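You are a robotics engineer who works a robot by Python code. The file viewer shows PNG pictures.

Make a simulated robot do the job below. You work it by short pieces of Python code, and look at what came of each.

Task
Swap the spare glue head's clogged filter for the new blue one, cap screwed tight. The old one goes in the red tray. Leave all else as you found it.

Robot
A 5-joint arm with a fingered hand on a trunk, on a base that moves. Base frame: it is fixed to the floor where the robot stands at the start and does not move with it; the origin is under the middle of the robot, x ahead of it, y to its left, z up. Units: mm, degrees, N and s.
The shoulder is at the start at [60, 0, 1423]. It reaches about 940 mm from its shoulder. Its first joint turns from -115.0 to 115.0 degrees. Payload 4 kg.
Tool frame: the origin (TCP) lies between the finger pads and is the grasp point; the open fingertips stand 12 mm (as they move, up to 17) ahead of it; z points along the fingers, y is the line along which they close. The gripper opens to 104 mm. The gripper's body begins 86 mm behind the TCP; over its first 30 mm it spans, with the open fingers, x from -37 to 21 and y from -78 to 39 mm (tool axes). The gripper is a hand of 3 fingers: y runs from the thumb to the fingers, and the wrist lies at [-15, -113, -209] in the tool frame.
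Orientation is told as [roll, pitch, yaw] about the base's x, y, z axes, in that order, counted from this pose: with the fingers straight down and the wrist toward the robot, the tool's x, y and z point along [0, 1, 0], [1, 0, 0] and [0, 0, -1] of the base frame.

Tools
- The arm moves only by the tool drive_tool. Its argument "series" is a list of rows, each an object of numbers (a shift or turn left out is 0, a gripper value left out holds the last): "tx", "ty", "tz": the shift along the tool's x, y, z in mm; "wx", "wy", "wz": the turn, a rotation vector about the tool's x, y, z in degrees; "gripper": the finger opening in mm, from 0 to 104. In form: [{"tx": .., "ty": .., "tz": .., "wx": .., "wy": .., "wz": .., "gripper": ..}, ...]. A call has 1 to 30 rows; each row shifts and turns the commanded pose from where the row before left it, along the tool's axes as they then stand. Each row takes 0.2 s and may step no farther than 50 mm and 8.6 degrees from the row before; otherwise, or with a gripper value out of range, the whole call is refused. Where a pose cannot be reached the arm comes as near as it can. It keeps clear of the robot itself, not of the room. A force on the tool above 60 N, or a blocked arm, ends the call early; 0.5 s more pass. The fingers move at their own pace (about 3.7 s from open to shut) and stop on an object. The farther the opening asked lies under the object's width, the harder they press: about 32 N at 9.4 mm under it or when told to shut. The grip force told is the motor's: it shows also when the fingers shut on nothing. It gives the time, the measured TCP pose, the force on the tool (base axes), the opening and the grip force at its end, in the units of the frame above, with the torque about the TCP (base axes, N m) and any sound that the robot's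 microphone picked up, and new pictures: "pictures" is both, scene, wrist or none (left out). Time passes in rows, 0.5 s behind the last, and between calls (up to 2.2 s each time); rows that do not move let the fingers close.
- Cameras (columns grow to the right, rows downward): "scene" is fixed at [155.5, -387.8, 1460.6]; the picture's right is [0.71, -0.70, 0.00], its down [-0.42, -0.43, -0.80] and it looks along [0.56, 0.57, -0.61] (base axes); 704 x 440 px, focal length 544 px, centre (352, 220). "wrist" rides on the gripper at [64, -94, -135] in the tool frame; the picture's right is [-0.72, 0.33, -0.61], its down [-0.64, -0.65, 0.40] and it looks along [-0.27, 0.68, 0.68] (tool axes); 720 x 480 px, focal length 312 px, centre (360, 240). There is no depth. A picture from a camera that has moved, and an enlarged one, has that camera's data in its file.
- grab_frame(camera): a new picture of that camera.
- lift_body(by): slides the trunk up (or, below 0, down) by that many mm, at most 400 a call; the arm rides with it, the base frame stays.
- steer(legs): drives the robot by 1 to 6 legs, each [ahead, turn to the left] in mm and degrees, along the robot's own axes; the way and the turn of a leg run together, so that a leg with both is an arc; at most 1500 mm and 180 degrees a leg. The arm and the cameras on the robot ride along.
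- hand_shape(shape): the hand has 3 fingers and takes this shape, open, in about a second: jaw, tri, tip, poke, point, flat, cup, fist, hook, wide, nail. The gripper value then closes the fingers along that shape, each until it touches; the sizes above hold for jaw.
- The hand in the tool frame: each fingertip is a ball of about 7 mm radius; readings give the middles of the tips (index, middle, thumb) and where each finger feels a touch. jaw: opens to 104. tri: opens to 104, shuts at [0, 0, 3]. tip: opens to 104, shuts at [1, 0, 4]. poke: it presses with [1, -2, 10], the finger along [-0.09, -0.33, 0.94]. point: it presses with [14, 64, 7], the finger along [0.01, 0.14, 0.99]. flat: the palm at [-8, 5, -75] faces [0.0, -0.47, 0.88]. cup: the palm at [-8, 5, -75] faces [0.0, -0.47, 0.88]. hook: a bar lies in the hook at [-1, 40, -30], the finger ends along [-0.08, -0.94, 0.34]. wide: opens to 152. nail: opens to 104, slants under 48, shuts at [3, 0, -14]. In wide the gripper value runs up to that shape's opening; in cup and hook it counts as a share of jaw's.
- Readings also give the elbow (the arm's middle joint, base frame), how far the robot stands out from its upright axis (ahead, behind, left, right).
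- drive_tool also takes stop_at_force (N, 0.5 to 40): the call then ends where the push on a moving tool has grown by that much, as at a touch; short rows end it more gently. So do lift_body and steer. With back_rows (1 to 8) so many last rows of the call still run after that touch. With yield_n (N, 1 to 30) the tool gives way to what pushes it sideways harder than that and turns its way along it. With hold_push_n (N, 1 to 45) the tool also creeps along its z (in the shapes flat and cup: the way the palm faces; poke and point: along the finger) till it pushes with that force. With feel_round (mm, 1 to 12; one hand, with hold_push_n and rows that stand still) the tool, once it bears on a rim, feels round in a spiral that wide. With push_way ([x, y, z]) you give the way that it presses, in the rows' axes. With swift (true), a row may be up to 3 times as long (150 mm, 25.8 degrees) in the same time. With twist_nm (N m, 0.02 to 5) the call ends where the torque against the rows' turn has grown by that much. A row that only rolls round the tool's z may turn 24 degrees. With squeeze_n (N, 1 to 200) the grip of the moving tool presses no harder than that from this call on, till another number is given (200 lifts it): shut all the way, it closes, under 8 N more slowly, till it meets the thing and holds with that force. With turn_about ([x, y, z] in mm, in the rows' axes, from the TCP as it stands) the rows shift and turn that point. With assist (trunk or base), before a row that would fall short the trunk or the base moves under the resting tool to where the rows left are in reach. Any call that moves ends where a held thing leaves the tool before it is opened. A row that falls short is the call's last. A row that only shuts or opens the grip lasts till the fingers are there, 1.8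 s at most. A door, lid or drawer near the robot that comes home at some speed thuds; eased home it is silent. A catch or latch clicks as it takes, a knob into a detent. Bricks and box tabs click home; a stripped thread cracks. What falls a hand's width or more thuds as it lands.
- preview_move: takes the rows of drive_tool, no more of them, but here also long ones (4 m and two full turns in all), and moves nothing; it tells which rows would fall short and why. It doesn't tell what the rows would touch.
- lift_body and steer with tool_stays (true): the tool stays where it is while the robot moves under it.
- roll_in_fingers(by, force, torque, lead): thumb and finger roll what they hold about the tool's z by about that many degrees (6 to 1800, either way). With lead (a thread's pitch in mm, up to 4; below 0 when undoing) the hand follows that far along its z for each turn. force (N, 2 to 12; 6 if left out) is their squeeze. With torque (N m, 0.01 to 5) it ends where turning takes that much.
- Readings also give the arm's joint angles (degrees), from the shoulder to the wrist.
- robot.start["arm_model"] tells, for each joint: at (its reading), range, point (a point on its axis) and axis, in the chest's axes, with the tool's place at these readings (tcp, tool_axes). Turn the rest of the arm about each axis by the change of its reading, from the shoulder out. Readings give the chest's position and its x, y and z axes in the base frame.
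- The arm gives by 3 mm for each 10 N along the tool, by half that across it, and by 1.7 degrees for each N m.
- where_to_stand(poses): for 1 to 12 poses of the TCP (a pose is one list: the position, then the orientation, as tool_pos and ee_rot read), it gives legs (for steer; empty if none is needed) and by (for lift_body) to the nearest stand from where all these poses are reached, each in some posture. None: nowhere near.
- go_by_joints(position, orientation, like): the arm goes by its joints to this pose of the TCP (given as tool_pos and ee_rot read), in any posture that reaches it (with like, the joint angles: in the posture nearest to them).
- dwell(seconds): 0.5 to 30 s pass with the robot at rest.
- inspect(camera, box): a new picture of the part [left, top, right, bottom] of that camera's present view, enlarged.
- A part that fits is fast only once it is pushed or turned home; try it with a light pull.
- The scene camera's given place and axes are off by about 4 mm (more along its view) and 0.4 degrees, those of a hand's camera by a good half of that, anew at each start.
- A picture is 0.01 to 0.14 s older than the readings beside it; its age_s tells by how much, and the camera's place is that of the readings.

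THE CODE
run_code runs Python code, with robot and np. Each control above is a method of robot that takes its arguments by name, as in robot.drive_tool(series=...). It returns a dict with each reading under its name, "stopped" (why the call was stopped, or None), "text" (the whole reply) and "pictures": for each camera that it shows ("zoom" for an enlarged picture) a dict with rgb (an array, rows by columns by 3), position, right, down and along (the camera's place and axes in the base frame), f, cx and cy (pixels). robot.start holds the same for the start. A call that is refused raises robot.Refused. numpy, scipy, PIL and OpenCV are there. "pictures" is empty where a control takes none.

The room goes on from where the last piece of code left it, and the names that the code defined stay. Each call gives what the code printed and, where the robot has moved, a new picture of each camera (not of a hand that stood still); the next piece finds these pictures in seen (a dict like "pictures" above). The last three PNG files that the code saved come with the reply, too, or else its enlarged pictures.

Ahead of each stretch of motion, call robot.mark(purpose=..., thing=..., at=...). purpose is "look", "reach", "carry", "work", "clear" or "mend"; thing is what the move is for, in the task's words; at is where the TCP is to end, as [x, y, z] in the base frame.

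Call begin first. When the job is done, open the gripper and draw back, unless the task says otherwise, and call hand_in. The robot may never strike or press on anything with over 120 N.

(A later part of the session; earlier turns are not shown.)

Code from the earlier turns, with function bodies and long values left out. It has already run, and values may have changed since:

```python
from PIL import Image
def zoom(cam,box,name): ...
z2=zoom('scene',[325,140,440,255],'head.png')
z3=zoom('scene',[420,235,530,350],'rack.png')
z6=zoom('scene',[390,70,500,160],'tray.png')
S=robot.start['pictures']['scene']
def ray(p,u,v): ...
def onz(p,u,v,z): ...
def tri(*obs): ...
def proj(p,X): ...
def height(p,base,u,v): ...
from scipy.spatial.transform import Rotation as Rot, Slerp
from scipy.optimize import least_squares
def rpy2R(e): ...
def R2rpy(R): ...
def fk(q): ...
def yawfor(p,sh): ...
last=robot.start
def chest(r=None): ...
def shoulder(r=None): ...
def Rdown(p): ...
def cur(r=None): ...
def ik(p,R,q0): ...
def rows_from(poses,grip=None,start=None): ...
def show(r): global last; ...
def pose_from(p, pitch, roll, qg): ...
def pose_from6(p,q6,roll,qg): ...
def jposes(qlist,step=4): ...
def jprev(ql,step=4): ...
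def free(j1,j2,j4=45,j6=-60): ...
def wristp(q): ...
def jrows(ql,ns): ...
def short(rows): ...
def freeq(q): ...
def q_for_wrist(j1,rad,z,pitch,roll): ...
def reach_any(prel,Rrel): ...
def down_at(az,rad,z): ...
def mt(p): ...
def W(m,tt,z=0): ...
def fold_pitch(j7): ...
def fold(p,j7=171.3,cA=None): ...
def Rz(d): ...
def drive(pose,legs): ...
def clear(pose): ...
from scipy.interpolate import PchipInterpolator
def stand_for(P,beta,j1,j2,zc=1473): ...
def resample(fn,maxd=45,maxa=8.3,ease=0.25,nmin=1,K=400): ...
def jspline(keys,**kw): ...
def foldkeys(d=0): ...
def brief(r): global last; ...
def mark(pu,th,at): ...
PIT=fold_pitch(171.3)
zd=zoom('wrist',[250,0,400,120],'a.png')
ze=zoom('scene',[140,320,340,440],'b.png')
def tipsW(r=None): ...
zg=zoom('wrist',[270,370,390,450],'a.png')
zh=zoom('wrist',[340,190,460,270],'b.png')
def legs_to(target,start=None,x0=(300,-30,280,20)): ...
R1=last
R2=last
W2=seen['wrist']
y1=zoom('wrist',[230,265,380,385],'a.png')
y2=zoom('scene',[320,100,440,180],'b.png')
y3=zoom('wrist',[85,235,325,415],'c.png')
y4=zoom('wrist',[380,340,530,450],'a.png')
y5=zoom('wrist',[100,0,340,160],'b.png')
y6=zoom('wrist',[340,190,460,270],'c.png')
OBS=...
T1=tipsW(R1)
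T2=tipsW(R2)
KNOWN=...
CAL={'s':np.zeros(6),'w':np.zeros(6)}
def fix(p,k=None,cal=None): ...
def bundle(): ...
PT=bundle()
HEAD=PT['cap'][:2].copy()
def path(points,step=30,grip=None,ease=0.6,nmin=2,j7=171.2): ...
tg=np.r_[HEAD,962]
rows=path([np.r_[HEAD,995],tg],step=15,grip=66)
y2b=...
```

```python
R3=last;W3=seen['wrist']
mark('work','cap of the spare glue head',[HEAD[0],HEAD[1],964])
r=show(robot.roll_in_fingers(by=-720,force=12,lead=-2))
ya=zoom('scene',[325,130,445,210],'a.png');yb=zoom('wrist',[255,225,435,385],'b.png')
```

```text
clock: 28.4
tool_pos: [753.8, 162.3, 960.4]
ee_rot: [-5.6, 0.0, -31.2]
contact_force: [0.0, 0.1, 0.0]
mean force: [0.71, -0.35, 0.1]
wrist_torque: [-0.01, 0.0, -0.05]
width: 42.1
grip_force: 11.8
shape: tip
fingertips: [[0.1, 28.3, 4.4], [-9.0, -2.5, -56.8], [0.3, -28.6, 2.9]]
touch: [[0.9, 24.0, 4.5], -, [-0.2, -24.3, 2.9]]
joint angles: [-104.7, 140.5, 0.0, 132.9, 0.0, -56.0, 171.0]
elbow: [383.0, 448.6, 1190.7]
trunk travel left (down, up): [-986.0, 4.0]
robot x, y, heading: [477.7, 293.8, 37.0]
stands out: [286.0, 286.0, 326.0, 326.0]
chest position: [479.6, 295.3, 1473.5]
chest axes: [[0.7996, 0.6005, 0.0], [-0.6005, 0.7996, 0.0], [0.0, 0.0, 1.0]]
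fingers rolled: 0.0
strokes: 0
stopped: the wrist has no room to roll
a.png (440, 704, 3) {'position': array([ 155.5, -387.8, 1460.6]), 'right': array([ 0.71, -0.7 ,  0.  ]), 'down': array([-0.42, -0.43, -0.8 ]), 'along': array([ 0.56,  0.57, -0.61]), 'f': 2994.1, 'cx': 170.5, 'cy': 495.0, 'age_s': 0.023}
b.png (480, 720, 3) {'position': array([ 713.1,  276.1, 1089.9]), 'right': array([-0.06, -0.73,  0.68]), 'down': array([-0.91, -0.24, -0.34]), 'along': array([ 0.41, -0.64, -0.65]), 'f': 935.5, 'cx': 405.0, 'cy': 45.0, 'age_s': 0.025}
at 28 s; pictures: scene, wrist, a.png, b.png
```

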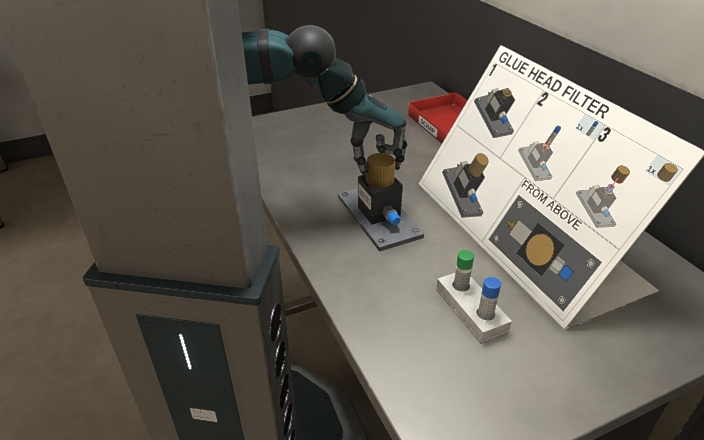

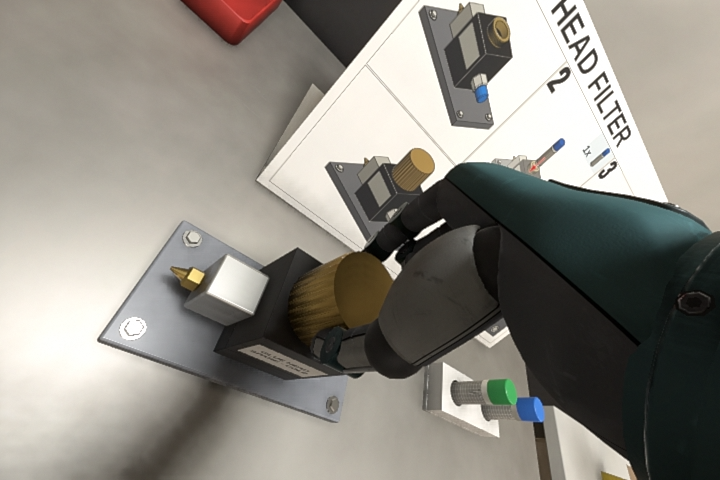

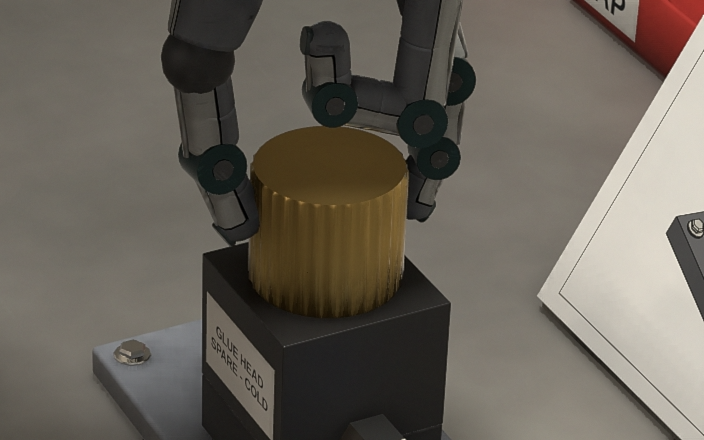

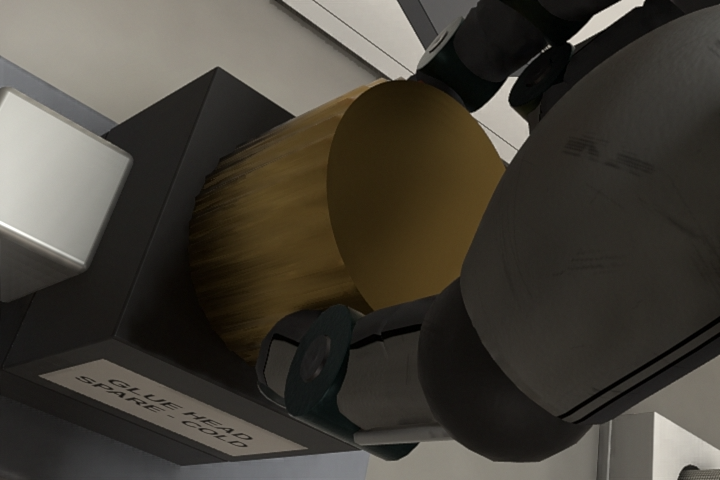

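```python
R4=last
try:
    r=show(robot.roll_in_fingers(by=-90,force=12))
    ya=zoom('scene',[325,130,445,210],'a.png');yb=zoom('wrist',[255,225,435,385],'b.png')
except robot.Refused as e:
    print('refused',e)
```

```text
clock: 37.3
tool_pos: [753.4, 162.1, 959.8]
ee_rot: [-5.4, -0.1, -31.4]
contact_force: [-0.1, 0.1, -0.4]
wrist_torque: [0.01, 0.03, 0.01]
width: 51.0
grip_force: 0.0
shape: tip
fingertips: [[0.6, 33.2, 5.1], [-9.8, -3.5, -49.1], [-0.1, -33.7, 3.1]]
joint angles: [-104.6, 140.4, 0.0, 132.8, 0.0, -55.8, 171.1]
elbow: [383.0, 448.6, 1190.7]
trunk travel left (down, up): [-986.0, 4.0]
robot x, y, heading: [477.7, 293.8, 37.0]
stands out: [286.0, 286.0, 326.0, 326.0]
chest position: [479.6, 295.4, 1473.5]
chest axes: [[0.7997, 0.6005, 0.0], [-0.6005, 0.7997, -0.0001], [-0.0001, 0.0001, 1.0]]
fingers rolled: -90.0
strokes: 4
a.png (440, 704, 3) {'position': array([ 155.5, -387.8, 1460.6]), 'right': array([ 0.71, -0.7 ,  0.  ]), 'down': array([-0.42, -0.43, -0.8 ]), 'along': array([ 0.56,  0.57, -0.61]), 'f': 2994.1, 'cx': 170.5, 'cy': 495.0, 'age_s': 0.042}
b.png (480, 720, 3) {'position': array([ 713.6,  276.2, 1089.8]), 'right': array([-0.06, -0.73,  0.68]), 'down': array([-0.91, -0.24, -0.34]), 'along': array([ 0.41, -0.64, -0.65]), 'f': 935.5, 'cx': 405.0, 'cy': 45.0, 'age_s': 0.044}
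at 37 s; pictures: scene, wrist, a.png, b.png
```

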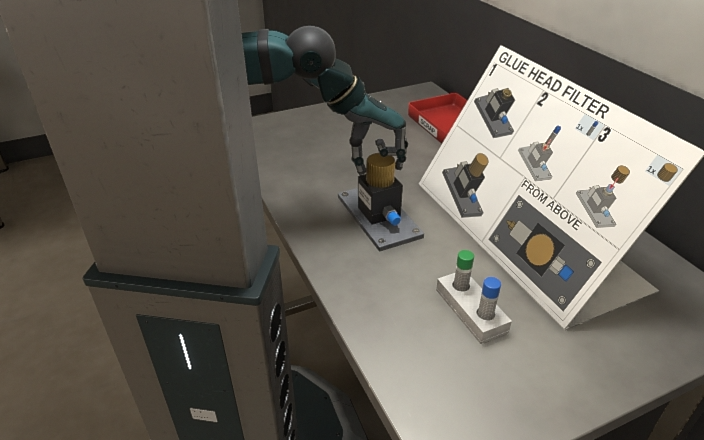

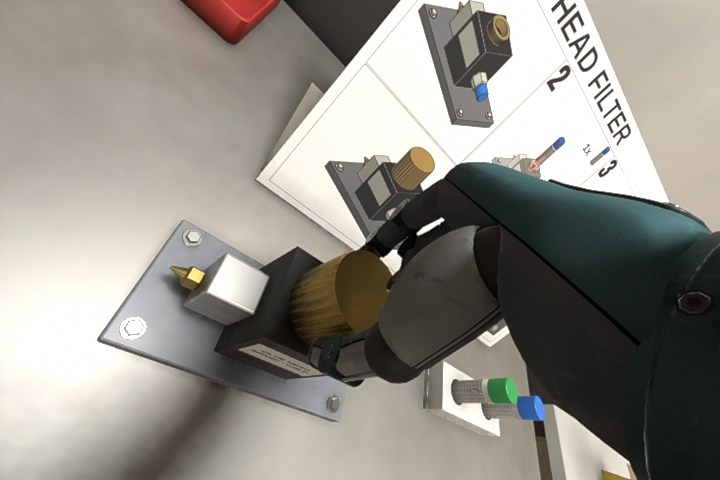

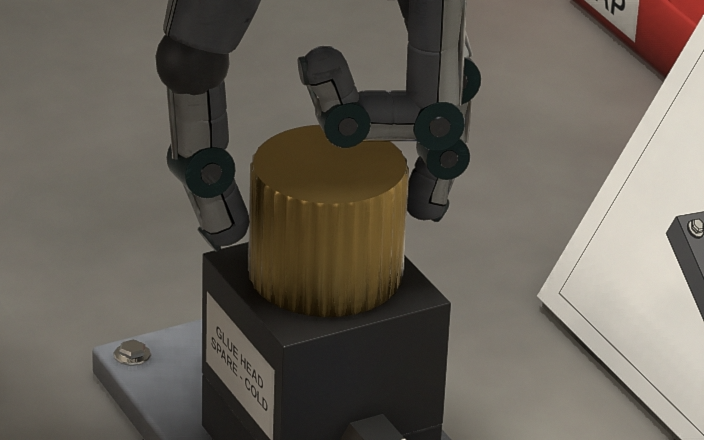

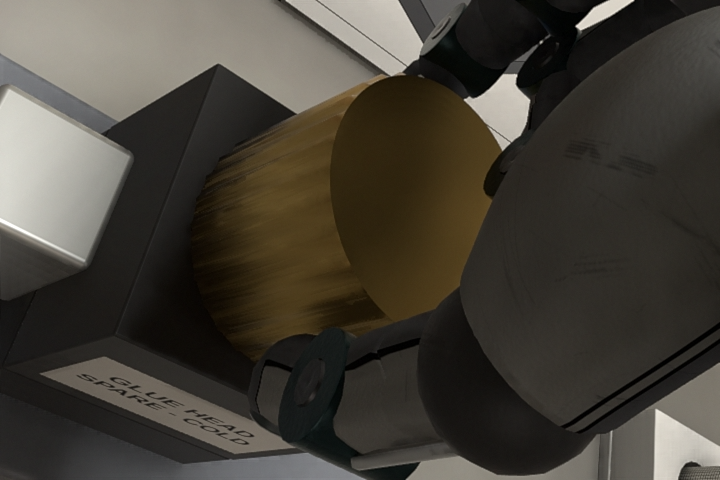

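```python
def gold(p):
    a=np.array(p['rgb']).astype(float);return a
def cap_top(p,cols=range(268,306)):
    a=gold(p)[:,:,2];out=[]
    for u in cols:
        col=a[100:165,u];hi=np.median(col[:6]);lo=np.median(col[-6:])
        out.append(100+np.sum(np.clip((col-lo)/(hi-lo),-0.3,1.3)))
    return np.array(out)
def capshot(): return robot.inspect(camera='scene',box=[325,130,445,210])['pictures']['zoom']
def cap_edge(p,cols=range(268,306)):
    a=gold(p)[:,:,2];out=[]
    for u in cols:
        col=a[100:165,u];lo=np.median(col[-6:]);hi=np.median(col[:6]);th=(lo+hi)/2
        i=np.where(col>th)[0].max();out.append(100+i+(col[i]-th)/(col[i]-col[i+1]))
    return np.array(out)
CAP0=y2b
k=(proj(fix(CAP0),PT['cap'])-proj(fix(CAP0),PT['cap']+[0,0,1]))[1];PXMM=k
def rise(p=None):
    p=p or capshot();return np.median(cap_edge(CAP0)-cap_edge(p))/PXMM
print(k,rise(ya),rise())
im=np.hstack([gold(CAP0)[110:330,230:430],gold(ya)[110:330,230:430]])
Image.fromarray(np.clip(im*1.6,0,255).astype('uint8')).resize((1200,660),Image.BICUBIC).save('a.png')
```

```text
2.740571178909704 0.48286394588093096 0.4831769944302201
at 37 s; pictures: a.png
```

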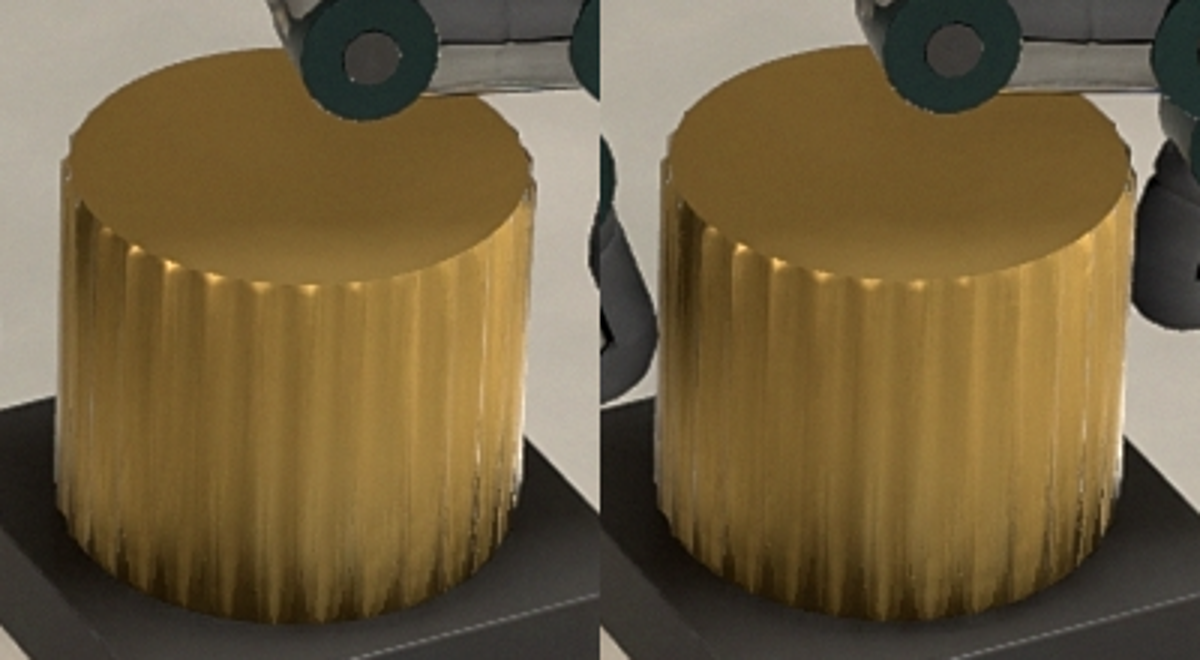

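```python
r=brief(robot.roll_in_fingers(by=-270,force=9))
ya=capshot();print('rise',rise(ya))
im=np.hstack([gold(CAP0)[100:330,230:430],gold(ya)[100:330,230:430]])
Image.fromarray(np.clip(im*1.6,0,255).astype('uint8')).resize((1200,690),Image.BICUBIC).save('a.png')
```

```text
{'stopped': None, 'clock': 57.8, 'tool_pos': [753.4, 162.3, 960.0], 'ee_rot': [-5.4, -0.1, -31.4], 'contact_force': [0.0, -1.3, -0.2], 'mean force': [0.37, -0.16, 0.12], 'wrist_torque': [0.02, 0.01, 0.01], 'width': 52.0, 'grip_force': 0.0, 'fingertips': [[0.9, 33.1, 4.1], [-8.7, -4.0, -50.2], [-0.1, -33.7, 3.1]], 'joint angles': [-104.6, 140.4, 0.0, 132.8, 0.0, -55.9, 171.1], 'trunk travel left (down, up)': [-986.0, 4.0], 'robot x, y, heading': [477.7, 293.8, 37.0], 'chest position': [479.5, 295.3, 1473.5], 'fingers rolled': -268.0, 'strokes': 9}
rise 2.019010837124479
at 58 s; pictures: scene, wrist, a.png
```

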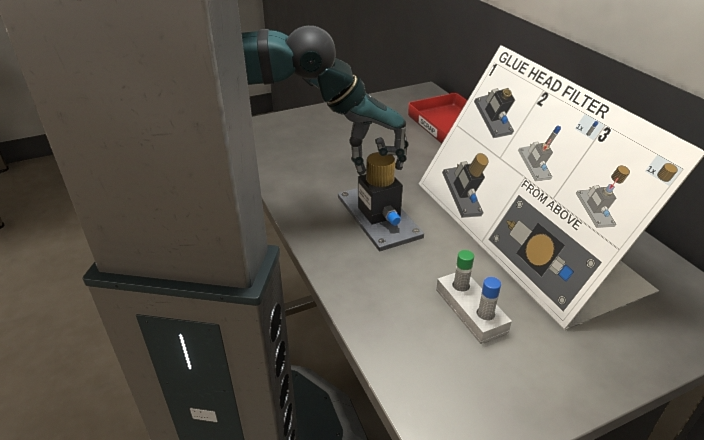

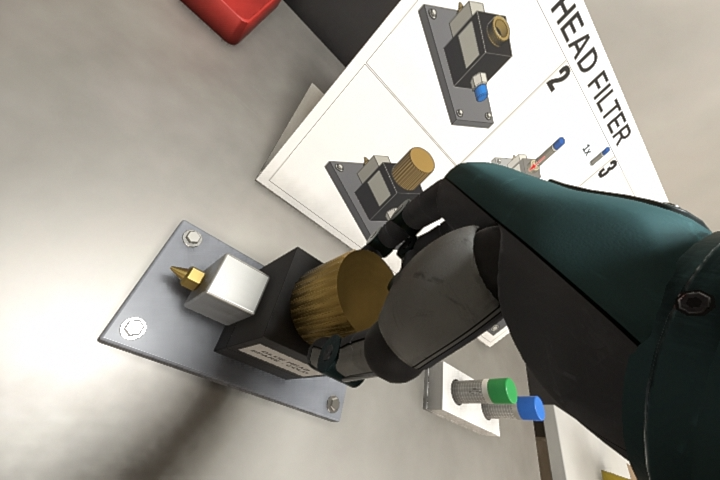

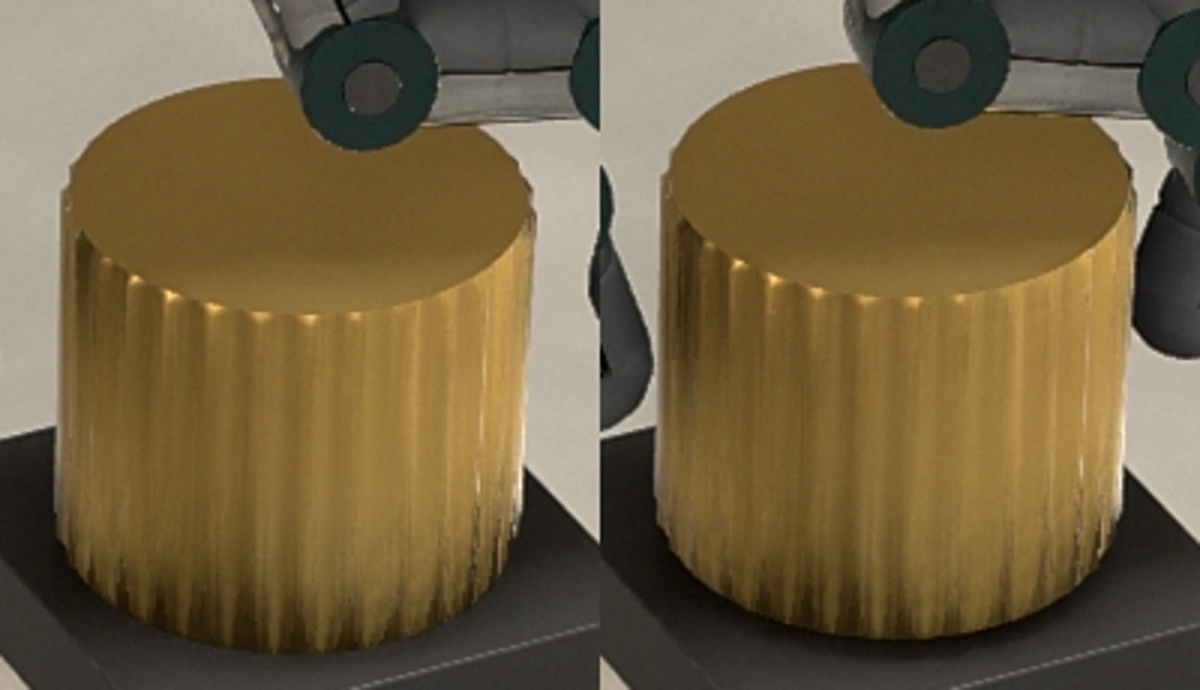

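```python
h0=rise()
for i in range(4):
    r=robot.roll_in_fingers(by=-120,force=8);last=r
    ya=capshot();h=rise(ya);print(r['stopped'],r['fingers rolled'],r['strokes'],r['tool_pos'],r['contact_force'],r.get('sound'),'rise',round(h,2))
    if r['stopped'] or not(0.5<h-h0<1.1): break
    h0=h
brief(r)
im=np.hstack([gold(CAP0)[100:330,230:430],gold(ya)[100:330,230:430]])
Image.fromarray(np.clip(im*1.6,0,255).astype('uint8')).resize((1200,690),Image.BICUBIC).save('a.png')
```

```text
None -119.0 5 [753.4, 162.3, 960.0] [0.7, -0.1, 0.1] None rise 2.67
None -118.0 5 [753.5, 162.3, 960.0] [0.0, 1.1, -0.6] None rise 3.34
None -119.0 5 [753.4, 162.3, 960.0] [0.7, 0.5, -0.6] None rise 4.01
None -118.0 5 [753.4, 162.3, 960.0] [-0.4, 0.3, 0.6] None rise 4.68
{'stopped': None, 'clock': 109.2, 'tool_pos': [753.4, 162.3, 960.0], 'ee_rot': [-5.4, -0.1, -31.4], 'contact_force': [-0.4, 0.3, 0.6], 'mean force': [0.51, -0.25, 0.02], 'wrist_torque': [0.01, 0.0, 0.01], 'width': 51.9, 'grip_force': 0.0, 'fingertips': [[-0.2, 32.6, 3.8], [-8.3, -2.8, -49.9], [-0.4, -34.9, 2.9]], 'joint angles': [-104.6, 140.4, 0.0, 132.8, 0.0, -55.9, 171.1], 'trunk travel left (down, up)': [-986.0, 4.0], 'robot x, y, heading': [477.7, 293.8, 37.0], 'chest position': [479.5, 295.3, 1473.5], 'fingers rolled': -118.0, 'strokes': 5}
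at 109 s; pictures: scene, wrist, a.png
```

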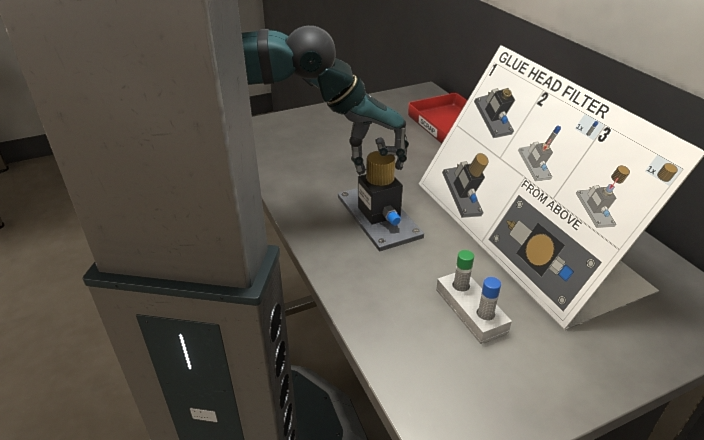

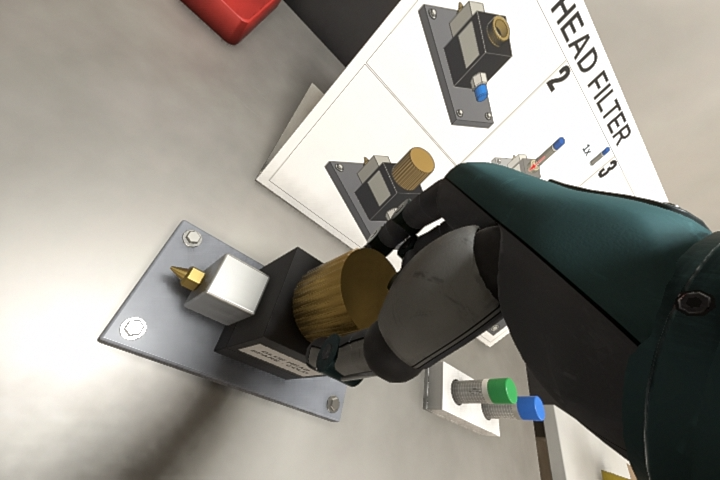

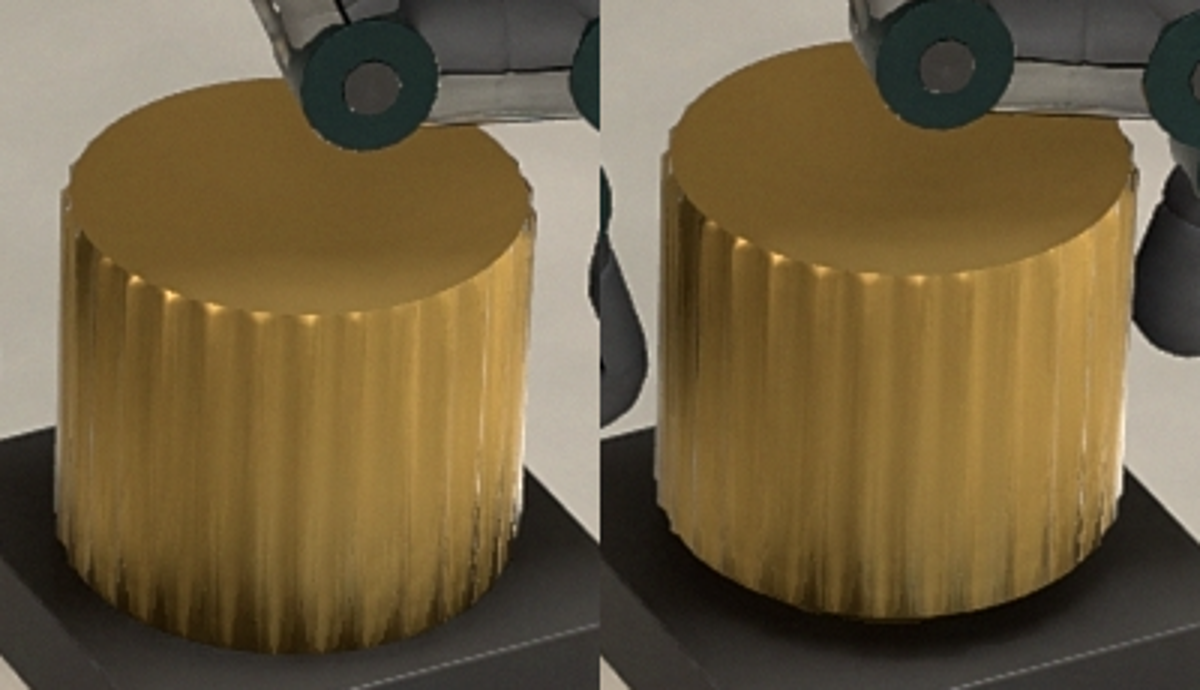

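```python
def cap_edge(p,cols=range(268,300)):
    A_=gold(p);out=[]
    for u in cols:
        g=(A_[80:175,u,0]-A_[80:175,u,2])>30
        j=80+np.where(~g)[0].max()
        col=A_[j-9:j+10,u,2];lo=np.median(col[-5:]);hi=np.median(col[:5]);th=(lo+hi)/2
        i=np.where(col>th)[0].max();out.append(j-9+i+(col[i]-th)/(col[i]-col[i+1]))
    return np.array(out)
h0=rise();print(h0)
tg=np.r_[753.6,162.2,966];rows=path([tg],nmin=1)
mark('work','cap of the spare glue head',tg)
r=brief(robot.drive_tool(series=rows))
for i in range(4):
    r=robot.roll_in_fingers(by=-140,force=8);last=r
    ya=capshot();h=rise(ya);print(r['stopped'],r['fingers rolled'],r['strokes'],r['tool_pos'],r['contact_force'],r.get('sound'),'rise',round(h,2))
    if r['stopped'] or not(0.68<h-h0<0.95): break
    h0=h
brief(r)
def cmpcap(ya):
    im=np.hstack([gold(CAP0)[90:330,230:430],gold(ya)[90:330,230:430]])
    Image.fromarray(np.clip(im*1.6,0,255).astype('uint8')).resize((1200,720),Image.BICUBIC).save('a.png')
cmpcap(ya)
```

```text
4.684568295814317
rows 1 J1 -104.4 -104.4 J2 140.4 140.4 end [-104.4   140.44    0.    133.59    0.    -56.71  171.2 ] every row is in reach
{'stopped': None, 'clock': 109.8, 'tool_pos': [754.1, 162.8, 967.3], 'ee_rot': [-5.3, -0.1, -31.3], 'contact_force': [0.0, 0.1, 0.3], 'wrist_torque': [0.0, 0.0, -0.01], 'width': 53.1, 'grip_force': 0.0, 'fingertips': [[-0.2, 32.6, 3.8], [-8.4, -4.2, -47.0], [-0.4, -34.9, 2.9]], 'joint angles': [-104.8, 140.4, 0.0, 133.8, 0.0, -56.7, 171.2], "joints allow a turn about the tool's z of": [0.0, 0.0], 'trunk travel left (down, up)': [-986.0, 4.0], 'robot x, y, heading': [477.7, 293.8, 37.0], 'chest position': [479.5, 295.4, 1473.5]}
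None -139.0 6 [754.6, 163.1, 967.6] [0.1, -0.4, -0.1] None rise 5.46
None -138.0 5 [754.7, 163.0, 965.7] [-0.1, 1.4, 0.0] None rise 5.65
{'stopped': None, 'clock': 137.6, 'tool_pos': [754.7, 163.0, 965.7], 'ee_rot': [-5.1, 0.2, -31.5], 'contact_force': [-0.1, 1.4, 0.0], 'mean force': [-0.07, -0.5, -0.04], 'wrist_torque': [0.0, -0.01, 0.0], 'width': 52.1, 'grip_force': 0.0, 'fingertips': [[1.3, 32.5, 4.7], [-8.8, -3.6, -50.0], [-1.0, -34.2, 2.9]], 'joint angles': [-104.7, 140.5, 0.0, 133.8, 0.0, -57.1, 171.4], 'trunk travel left (down, up)': [-986.0, 4.0], 'robot x, y, heading': [477.7, 293.8, 37.0], 'chest position': [479.5, 295.3, 1473.5], 'fingers rolled': -138.0, 'strokes': 5}
at 138 s; pictures: scene, wrist, a.png
```

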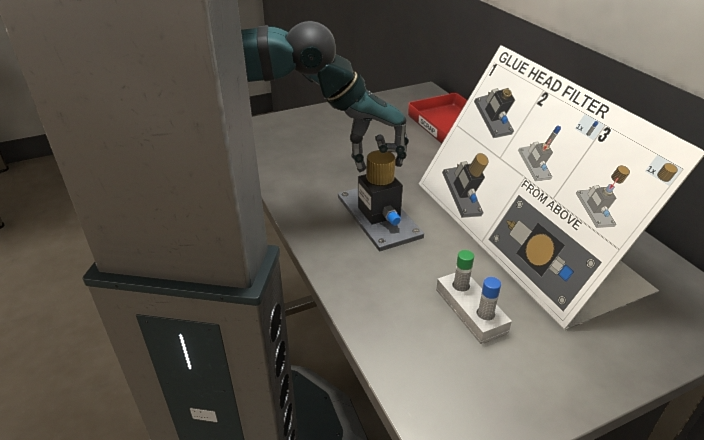

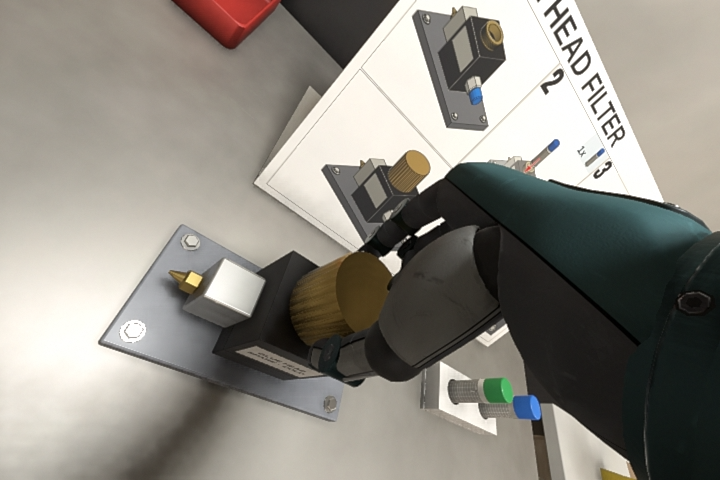

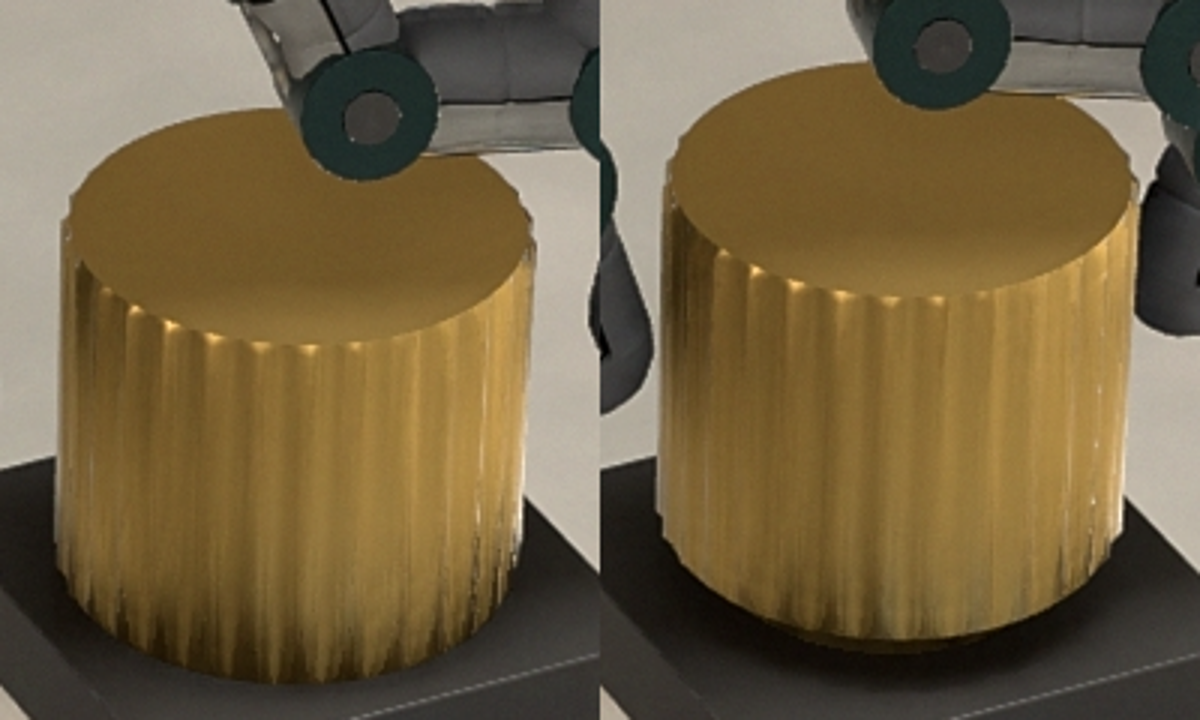

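```python
def spot(j1,z,j2=140.5):
    c,A=chest()
    x=least_squares(lambda x: (c+A@fk([j1,j2,0,x[0],0,PIT-j2-x[0],171.2])[0])[2]-z,[125]).x[0]
    return c+A@fk([j1,j2,0,x,0,PIT-j2-x,171.2])[0]
for j1 in (-82,-78,-74,-70,-66,-64): print(j1,mt(spot(j1,880)),mt(spot(j1,925)))
mark('reach','cap of the spare glue head',cur()[0])
r=brief(robot.drive_tool(series=[{'gripper':0}],squeeze_n=12))
RCAP=last
tg=np.r_[754.2,162.6,1010]
rows=path([tg],step=10,ease=0)
mark('carry','cap of the spare glue head',tg)
r=brief(robot.drive_tool(series=rows,stop_at_force=7))
ya=zoom('scene',[325,110,445,210],'a.png');yb=zoom('wrist',[235,225,435,385],'b.png')
```

```text
-82 [110.05 318.64] [117.38 312.16]
-78 [ 97.63 304.57] [104.5  297.59]
-74 [ 84.26 291.39] [ 90.62 283.95]
-70 [ 70.   279.18] [ 75.83 271.32]
-66 [ 54.93 268.  ] [ 60.19 259.74]
-64 [ 47.11 262.81] [ 52.08 254.37]
{'stopped': None, 'clock': 138.7, 'tool_pos': [754.8, 163.0, 965.6], 'ee_rot': [-5.1, 0.1, -31.5], 'contact_force': [-0.1, 0.0, -0.7], 'mean force': [0.01, 0.12, -0.01], 'wrist_torque': [-0.03, -0.02, 0.0], 'width': 42.0, 'grip_force': 12.0, 'fingertips': [[0.4, 27.8, 4.3], [-9.9, -3.6, -52.6], [0.0, -29.3, 3.7]], 'touch': [[-0.4, 24.5, 4.7], None, [-0.4, -25.2, 3.0]], 'joint angles': [-104.7, 140.5, 0.0, 133.8, 0.0, -57.0, 171.5], "joints allow a turn about the tool's z of": [0.0, 0.0], 'trunk travel left (down, up)': [-986.0, 4.0], 'robot x, y, heading': [477.7, 293.8, 37.0], 'chest position': [479.6, 295.4, 1473.5]}
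rows 5 J1 -104.6 -104.5 J2 140.5 140.7 end [-104.5   140.74    0.    140.53    0.    -63.95  171.2 ] every row is in reach
{'stopped': None, 'clock': 140.8, 'tool_pos': [754.0, 161.8, 1010.7], 'ee_rot': [-5.1, 0.2, -31.5], 'contact_force': [0.3, -0.4, -2.7], 'wrist_torque': [-0.02, -0.01, -0.01], 'width': 41.6, 'grip_force': 12.2, 'fingertips': [[0.4, 27.7, 3.8], [-9.2, -2.6, -58.2], [0.0, -29.3, 3.7]], 'touch': [[-0.8, 23.7, 3.5], None, [-1.1, -24.2, 2.5]], 'joint angles': [-104.6, 140.7, 0.0, 140.9, 0.0, -64.4, 171.4], "joints allow a turn about the tool's z of": [0.0, 0.0], 'trunk travel left (down, up)': [-986.0, 4.0], 'robot x, y, heading': [477.7, 293.8, 37.0], 'chest position': [479.8, 295.2, 1473.5]}
a.png (440, 704, 3) {'position': array([ 155.5, -387.8, 1460.6]), 'right': array([ 0.71, -0.7 ,  0.  ]), 'down': array([-0.42, -0.43, -0.8 ]), 'along': array([ 0.56,  0.57, -0.61]), 'f': 2395.2, 'cx': 206.8, 'cy': 484.0, 'age_s': 0.04}
b.png (480, 720, 3) {'position': array([ 714.1,  276.1, 1140.9]), 'right': array([-0.07, -0.73,  0.68]), 'down': array([-0.91, -0.23, -0.34]), 'along': array([ 0.41, -0.64, -0.65]), 'f': 935.5, 'cx': 435.0, 'cy': 45.0, 'age_s': 0.042}
at 141 s; pictures: scene, wrist, a.png, b.png
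```

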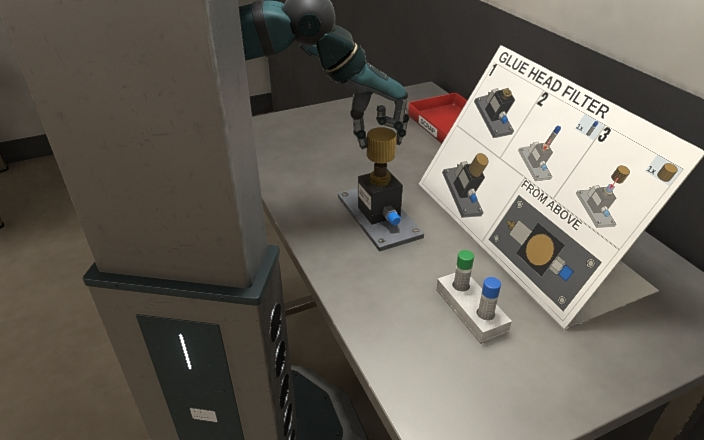

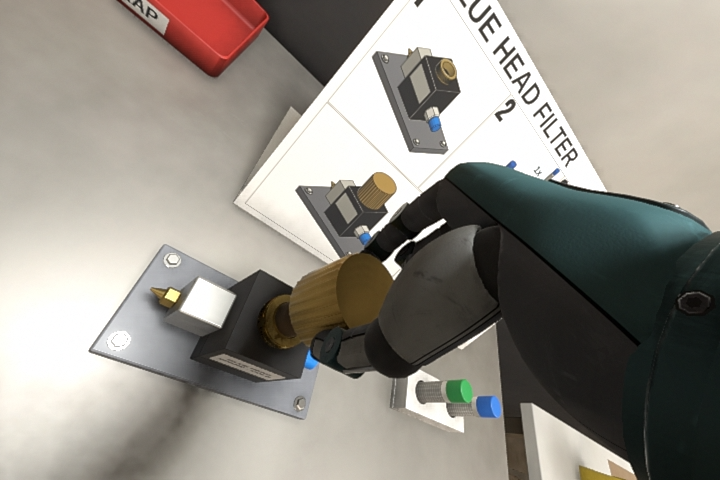

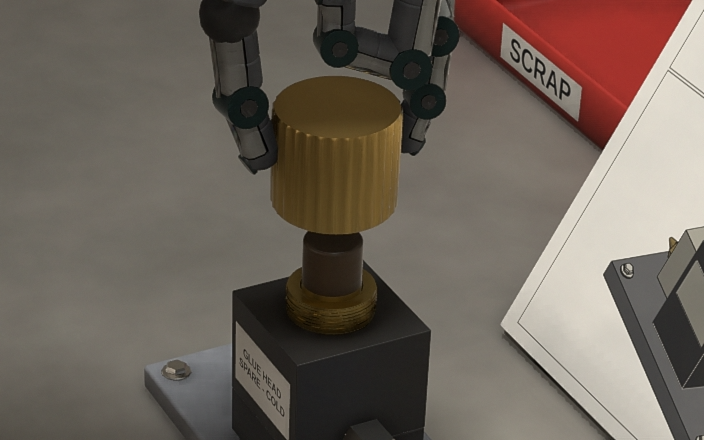

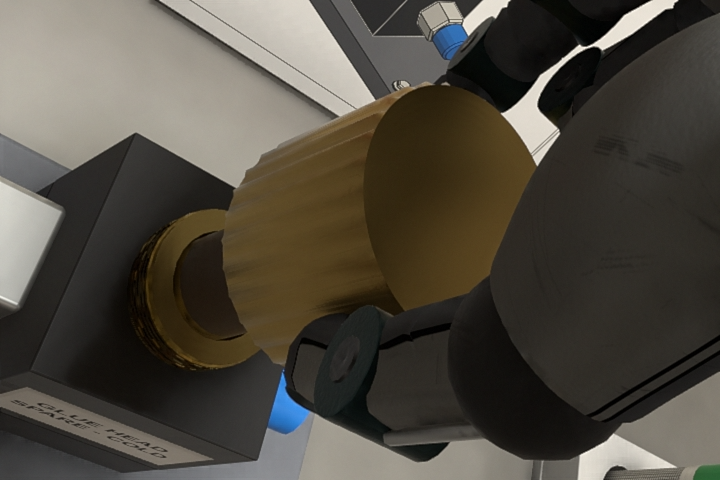

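```python
CAPHELD=(ya,yb,last)
print('plate corner',mt(onz(fix(z2),340,410,861.3)))
PC=spot(-67,879,140.7);print(PC,mt(PC))
rows=path([spot(-96,1006,140.7),spot(-85,985,140.7),spot(-73,940,140.7),spot(-67.5,905,140.7),spot(-67,886,140.7)],step=24,ease=0.9)
if short(rows).startswith('every'):
    mark('carry','cap of the spare glue head',PC)
    r=brief(robot.drive_tool(series=rows))
    if not r['stopped']:
        rows=path([spot(-67,876.5,140.8)],step=2,ease=0)
        r=brief(robot.drive_tool(series=rows,stop_at_force=2.5))
ya=zoom('scene',[300,190,440,300],'a.png')
```

```text
plate corner [127.71 316.01]
[601.77  71.67 879.  ] [ 59.46 269.96]
rows 15 J1 -103.5 -67.0 J2 140.5 140.8 end [-67.01 140.69   0.   120.46   0.   -43.83 171.2 ] every row is in reach
{'stopped': None, 'clock': 144.2, 'tool_pos': [601.5, 68.8, 888.5], 'ee_rot': [-5.4, -0.5, -69.2], 'contact_force': [0.7, -0.3, -3.0], 'wrist_torque': [0.0, 0.01, 0.0], 'width': 41.6, 'grip_force': 12.1, 'fingertips': [[0.4, 27.7, 3.8], [-9.2, -2.6, -58.2], [0.0, -29.3, 3.7]], 'touch': [[-1.3, 24.3, 3.4], None, [-1.2, -24.4, 2.6]], 'joint angles': [-67.0, 140.3, 0.0, 120.7, 0.0, -43.2, 171.2], "joints allow a turn about the tool's z of": [0.0, 0.0], 'trunk travel left (down, up)': [-986.0, 4.0], 'robot x, y, heading': [477.7, 293.8, 37.0], 'chest position': [479.7, 295.2, 1473.5]}
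rows 7 J1 -67.0 -66.8 J2 140.7 140.8 end [-67.   140.8    0.   118.83   0.   -42.31 171.2 ] every row is in reach
{'stopped': "stopped in row 7: the force on the tool changed by as much as was asked; the commanded pose now lies on the row's line, as far along as the tool got", 'clock': 146.3, 'tool_pos': [601.8, 70.7, 879.2], 'ee_rot': [-5.4, -0.1, -69.0], 'contact_force': [-0.8, 0.5, -1.3], 'wrist_torque': [0.06, 0.02, 0.04], 'width': 41.8, 'grip_force': 12.0, 'fingertips': [[0.4, 27.7, 3.8], [-9.2, -2.6, -58.2], [0.0, -29.3, 3.7]], 'touch': [[-0.4, 23.9, 3.4], None, [-1.0, -25.0, 2.9]], 'joint angles': [-67.0, 140.5, 0.0, 119.4, 0.0, -42.4, 171.1], "joints allow a turn about the tool's z of": [0.0, 0.0], 'trunk travel left (down, up)': [-986.0, 4.0], 'robot x, y, heading': [477.7, 293.8, 37.0], 'chest position': [479.6, 295.4, 1473.5], 'stopped in row 7': "the force on the tool changed by as much as was asked; the commanded pose now lies on the row's line, as far along as the tool got"}
a.png (440, 704, 3) {'position': array([ 155.5, -387.8, 1460.6]), 'right': array([ 0.71, -0.7 ,  0.  ]), 'down': array([-0.42, -0.43, -0.8 ]), 'along': array([ 0.56,  0.57, -0.61]), 'f': 2177.5, 'cx': 280.0, 'cy': 120.0, 'age_s': 0.041}
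at 146 s; pictures: scene, wrist, a.png
```

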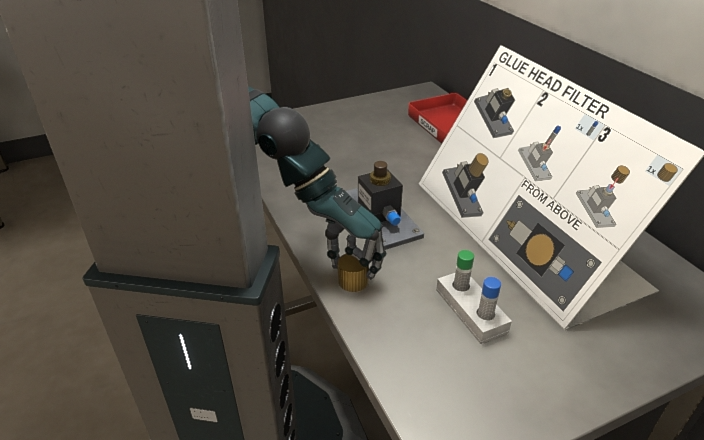

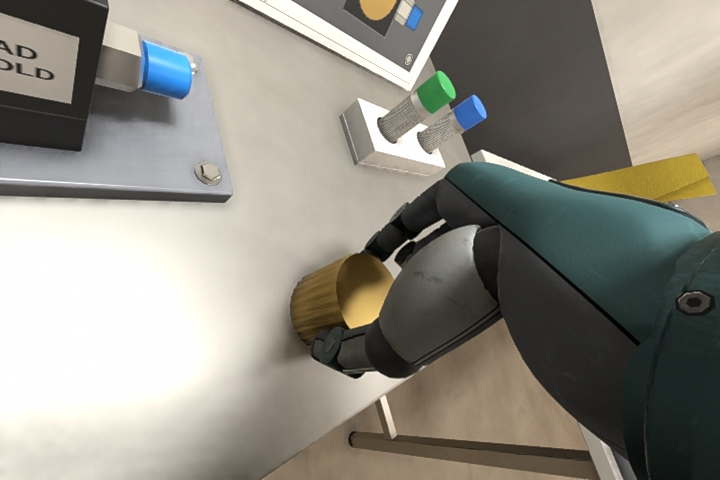

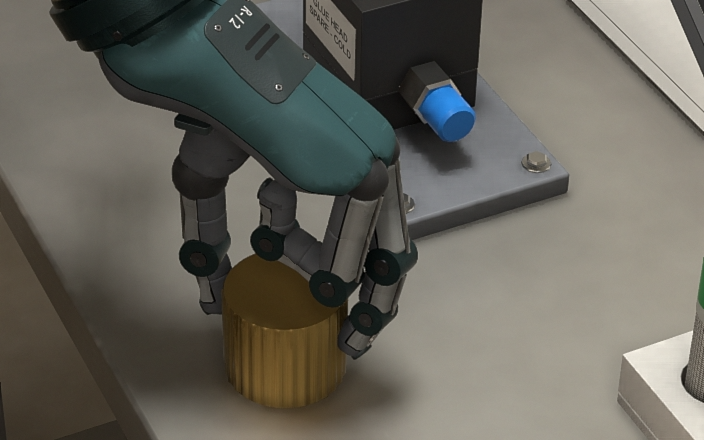

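```python
RPC=last;PCAP=cur()[0].copy();W4=seen['wrist']
N0=zoom('scene',[345,145,415,215],'a.png')
y7=zoom('wrist',[330,60,510,180],'c.png')
for z in (946,948,966,968,970): print(z,proj(fix(N0),np.r_[HEAD,z]))
mark('clear','cap of the spare glue head',spot(-67,915))
r=brief(robot.drive_tool(series=[{'gripper':62}]))
tg=np.r_[HEAD,992]
rows=path([spot(-67,912),spot(-72,950),spot(-85,988),spot(-97,998),tg],step=26,ease=0.8)
for i,row in enumerate(rows): row['gripper']=62 if i<5 else 42
if short(rows).startswith('every'):
    mark('reach','clogged filter',tg)
    r=brief(robot.drive_tool(series=rows))
y8=zoom('wrist',[235,255,385,375],'b.png')
```

```text
a.png (440, 704, 3) {'position': array([ 155.5, -387.8, 1460.6]), 'right': array([ 0.71, -0.7 ,  0.  ]), 'down': array([-0.42, -0.43, -0.8 ]), 'along': array([ 0.56,  0.57, -0.61]), 'f': 3421.8, 'cx': 176.0, 'cy': 471.4, 'age_s': 0.041}
c.png (480, 720, 3) {'position': array([ 638.9,  189.6, 1008.2]), 'right': array([-0.5 , -0.54,  0.68]), 'down': array([-0.87,  0.36, -0.34]), 'along': array([-0.06, -0.76, -0.65]), 'f': 1247.3, 'cx': 120.0, 'cy': 720.0, 'age_s': 0.043}
946 [353.04 181.35]
948 [353.24 175.31]
966 [355.11 120.19]
968 [355.32 113.99]
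970 [355.53 107.77]
{'stopped': None, 'clock': 147.6, 'tool_pos': [601.7, 70.8, 879.2], 'ee_rot': [-5.4, -0.1, -69.0], 'contact_force': [-0.3, -0.4, 0.2], 'mean force': [0.14, 0.12, -0.23], 'wrist_torque': [-0.01, -0.04, -0.02], 'width': 64.0, 'grip_force': 0.1, 'fingertips': [[0.6, 38.3, 3.6], [-9.6, -4.2, -48.4], [-0.1, -38.5, 2.5]], 'joint angles': [-67.0, 140.5, 0.0, 119.3, 0.0, -42.3, 171.1], "joints allow a turn about the tool's z of": [0.0, 0.0], 'trunk travel left (down, up)': [-986.0, 4.0], 'robot x, y, heading': [477.7, 293.8, 37.0], 'chest position': [479.6, 295.4, 1473.5]}
rows 14 J1 -104.2 -66.9 J2 140.2 140.8 end [-104.21  140.5     0.    137.74    0.    -60.92  171.2 ] every row is in reach
{'stopped': None, 'clock': 151.0, 'tool_pos': [753.3, 162.6, 992.5], 'ee_rot': [-5.1, 0.2, -32.0], 'contact_force': [0.3, 0.0, 0.8], 'wrist_torque': [0.02, 0.02, 0.03], 'width': 41.9, 'grip_force': 0.0, 'fingertips': [[0.0, 28.7, 4.2], [-9.6, -4.2, -48.4], [0.2, -28.4, 2.7]], 'joint angles': [-104.4, 140.6, 0.0, 137.6, 0.0, -61.2, 171.5], "joints allow a turn about the tool's z of": [0.0, 0.0], 'trunk travel left (down, up)': [-986.0, 4.0], 'robot x, y, heading': [477.7, 293.8, 37.0], 'chest position': [479.6, 295.3, 1473.5]}
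b.png (480, 720, 3) {'position': array([ 714.7,  274.5, 1120.4]), 'right': array([-0.07, -0.74,  0.67]), 'down': array([-0.91, -0.23, -0.34]), 'along': array([ 0.41, -0.64, -0.66]), 'f': 1247.3, 'cx': 560.0, 'cy': -60.0, 'age_s': 0.037}
at 151 s; pictures: scene, wrist, a.png, c.png, b.png
```

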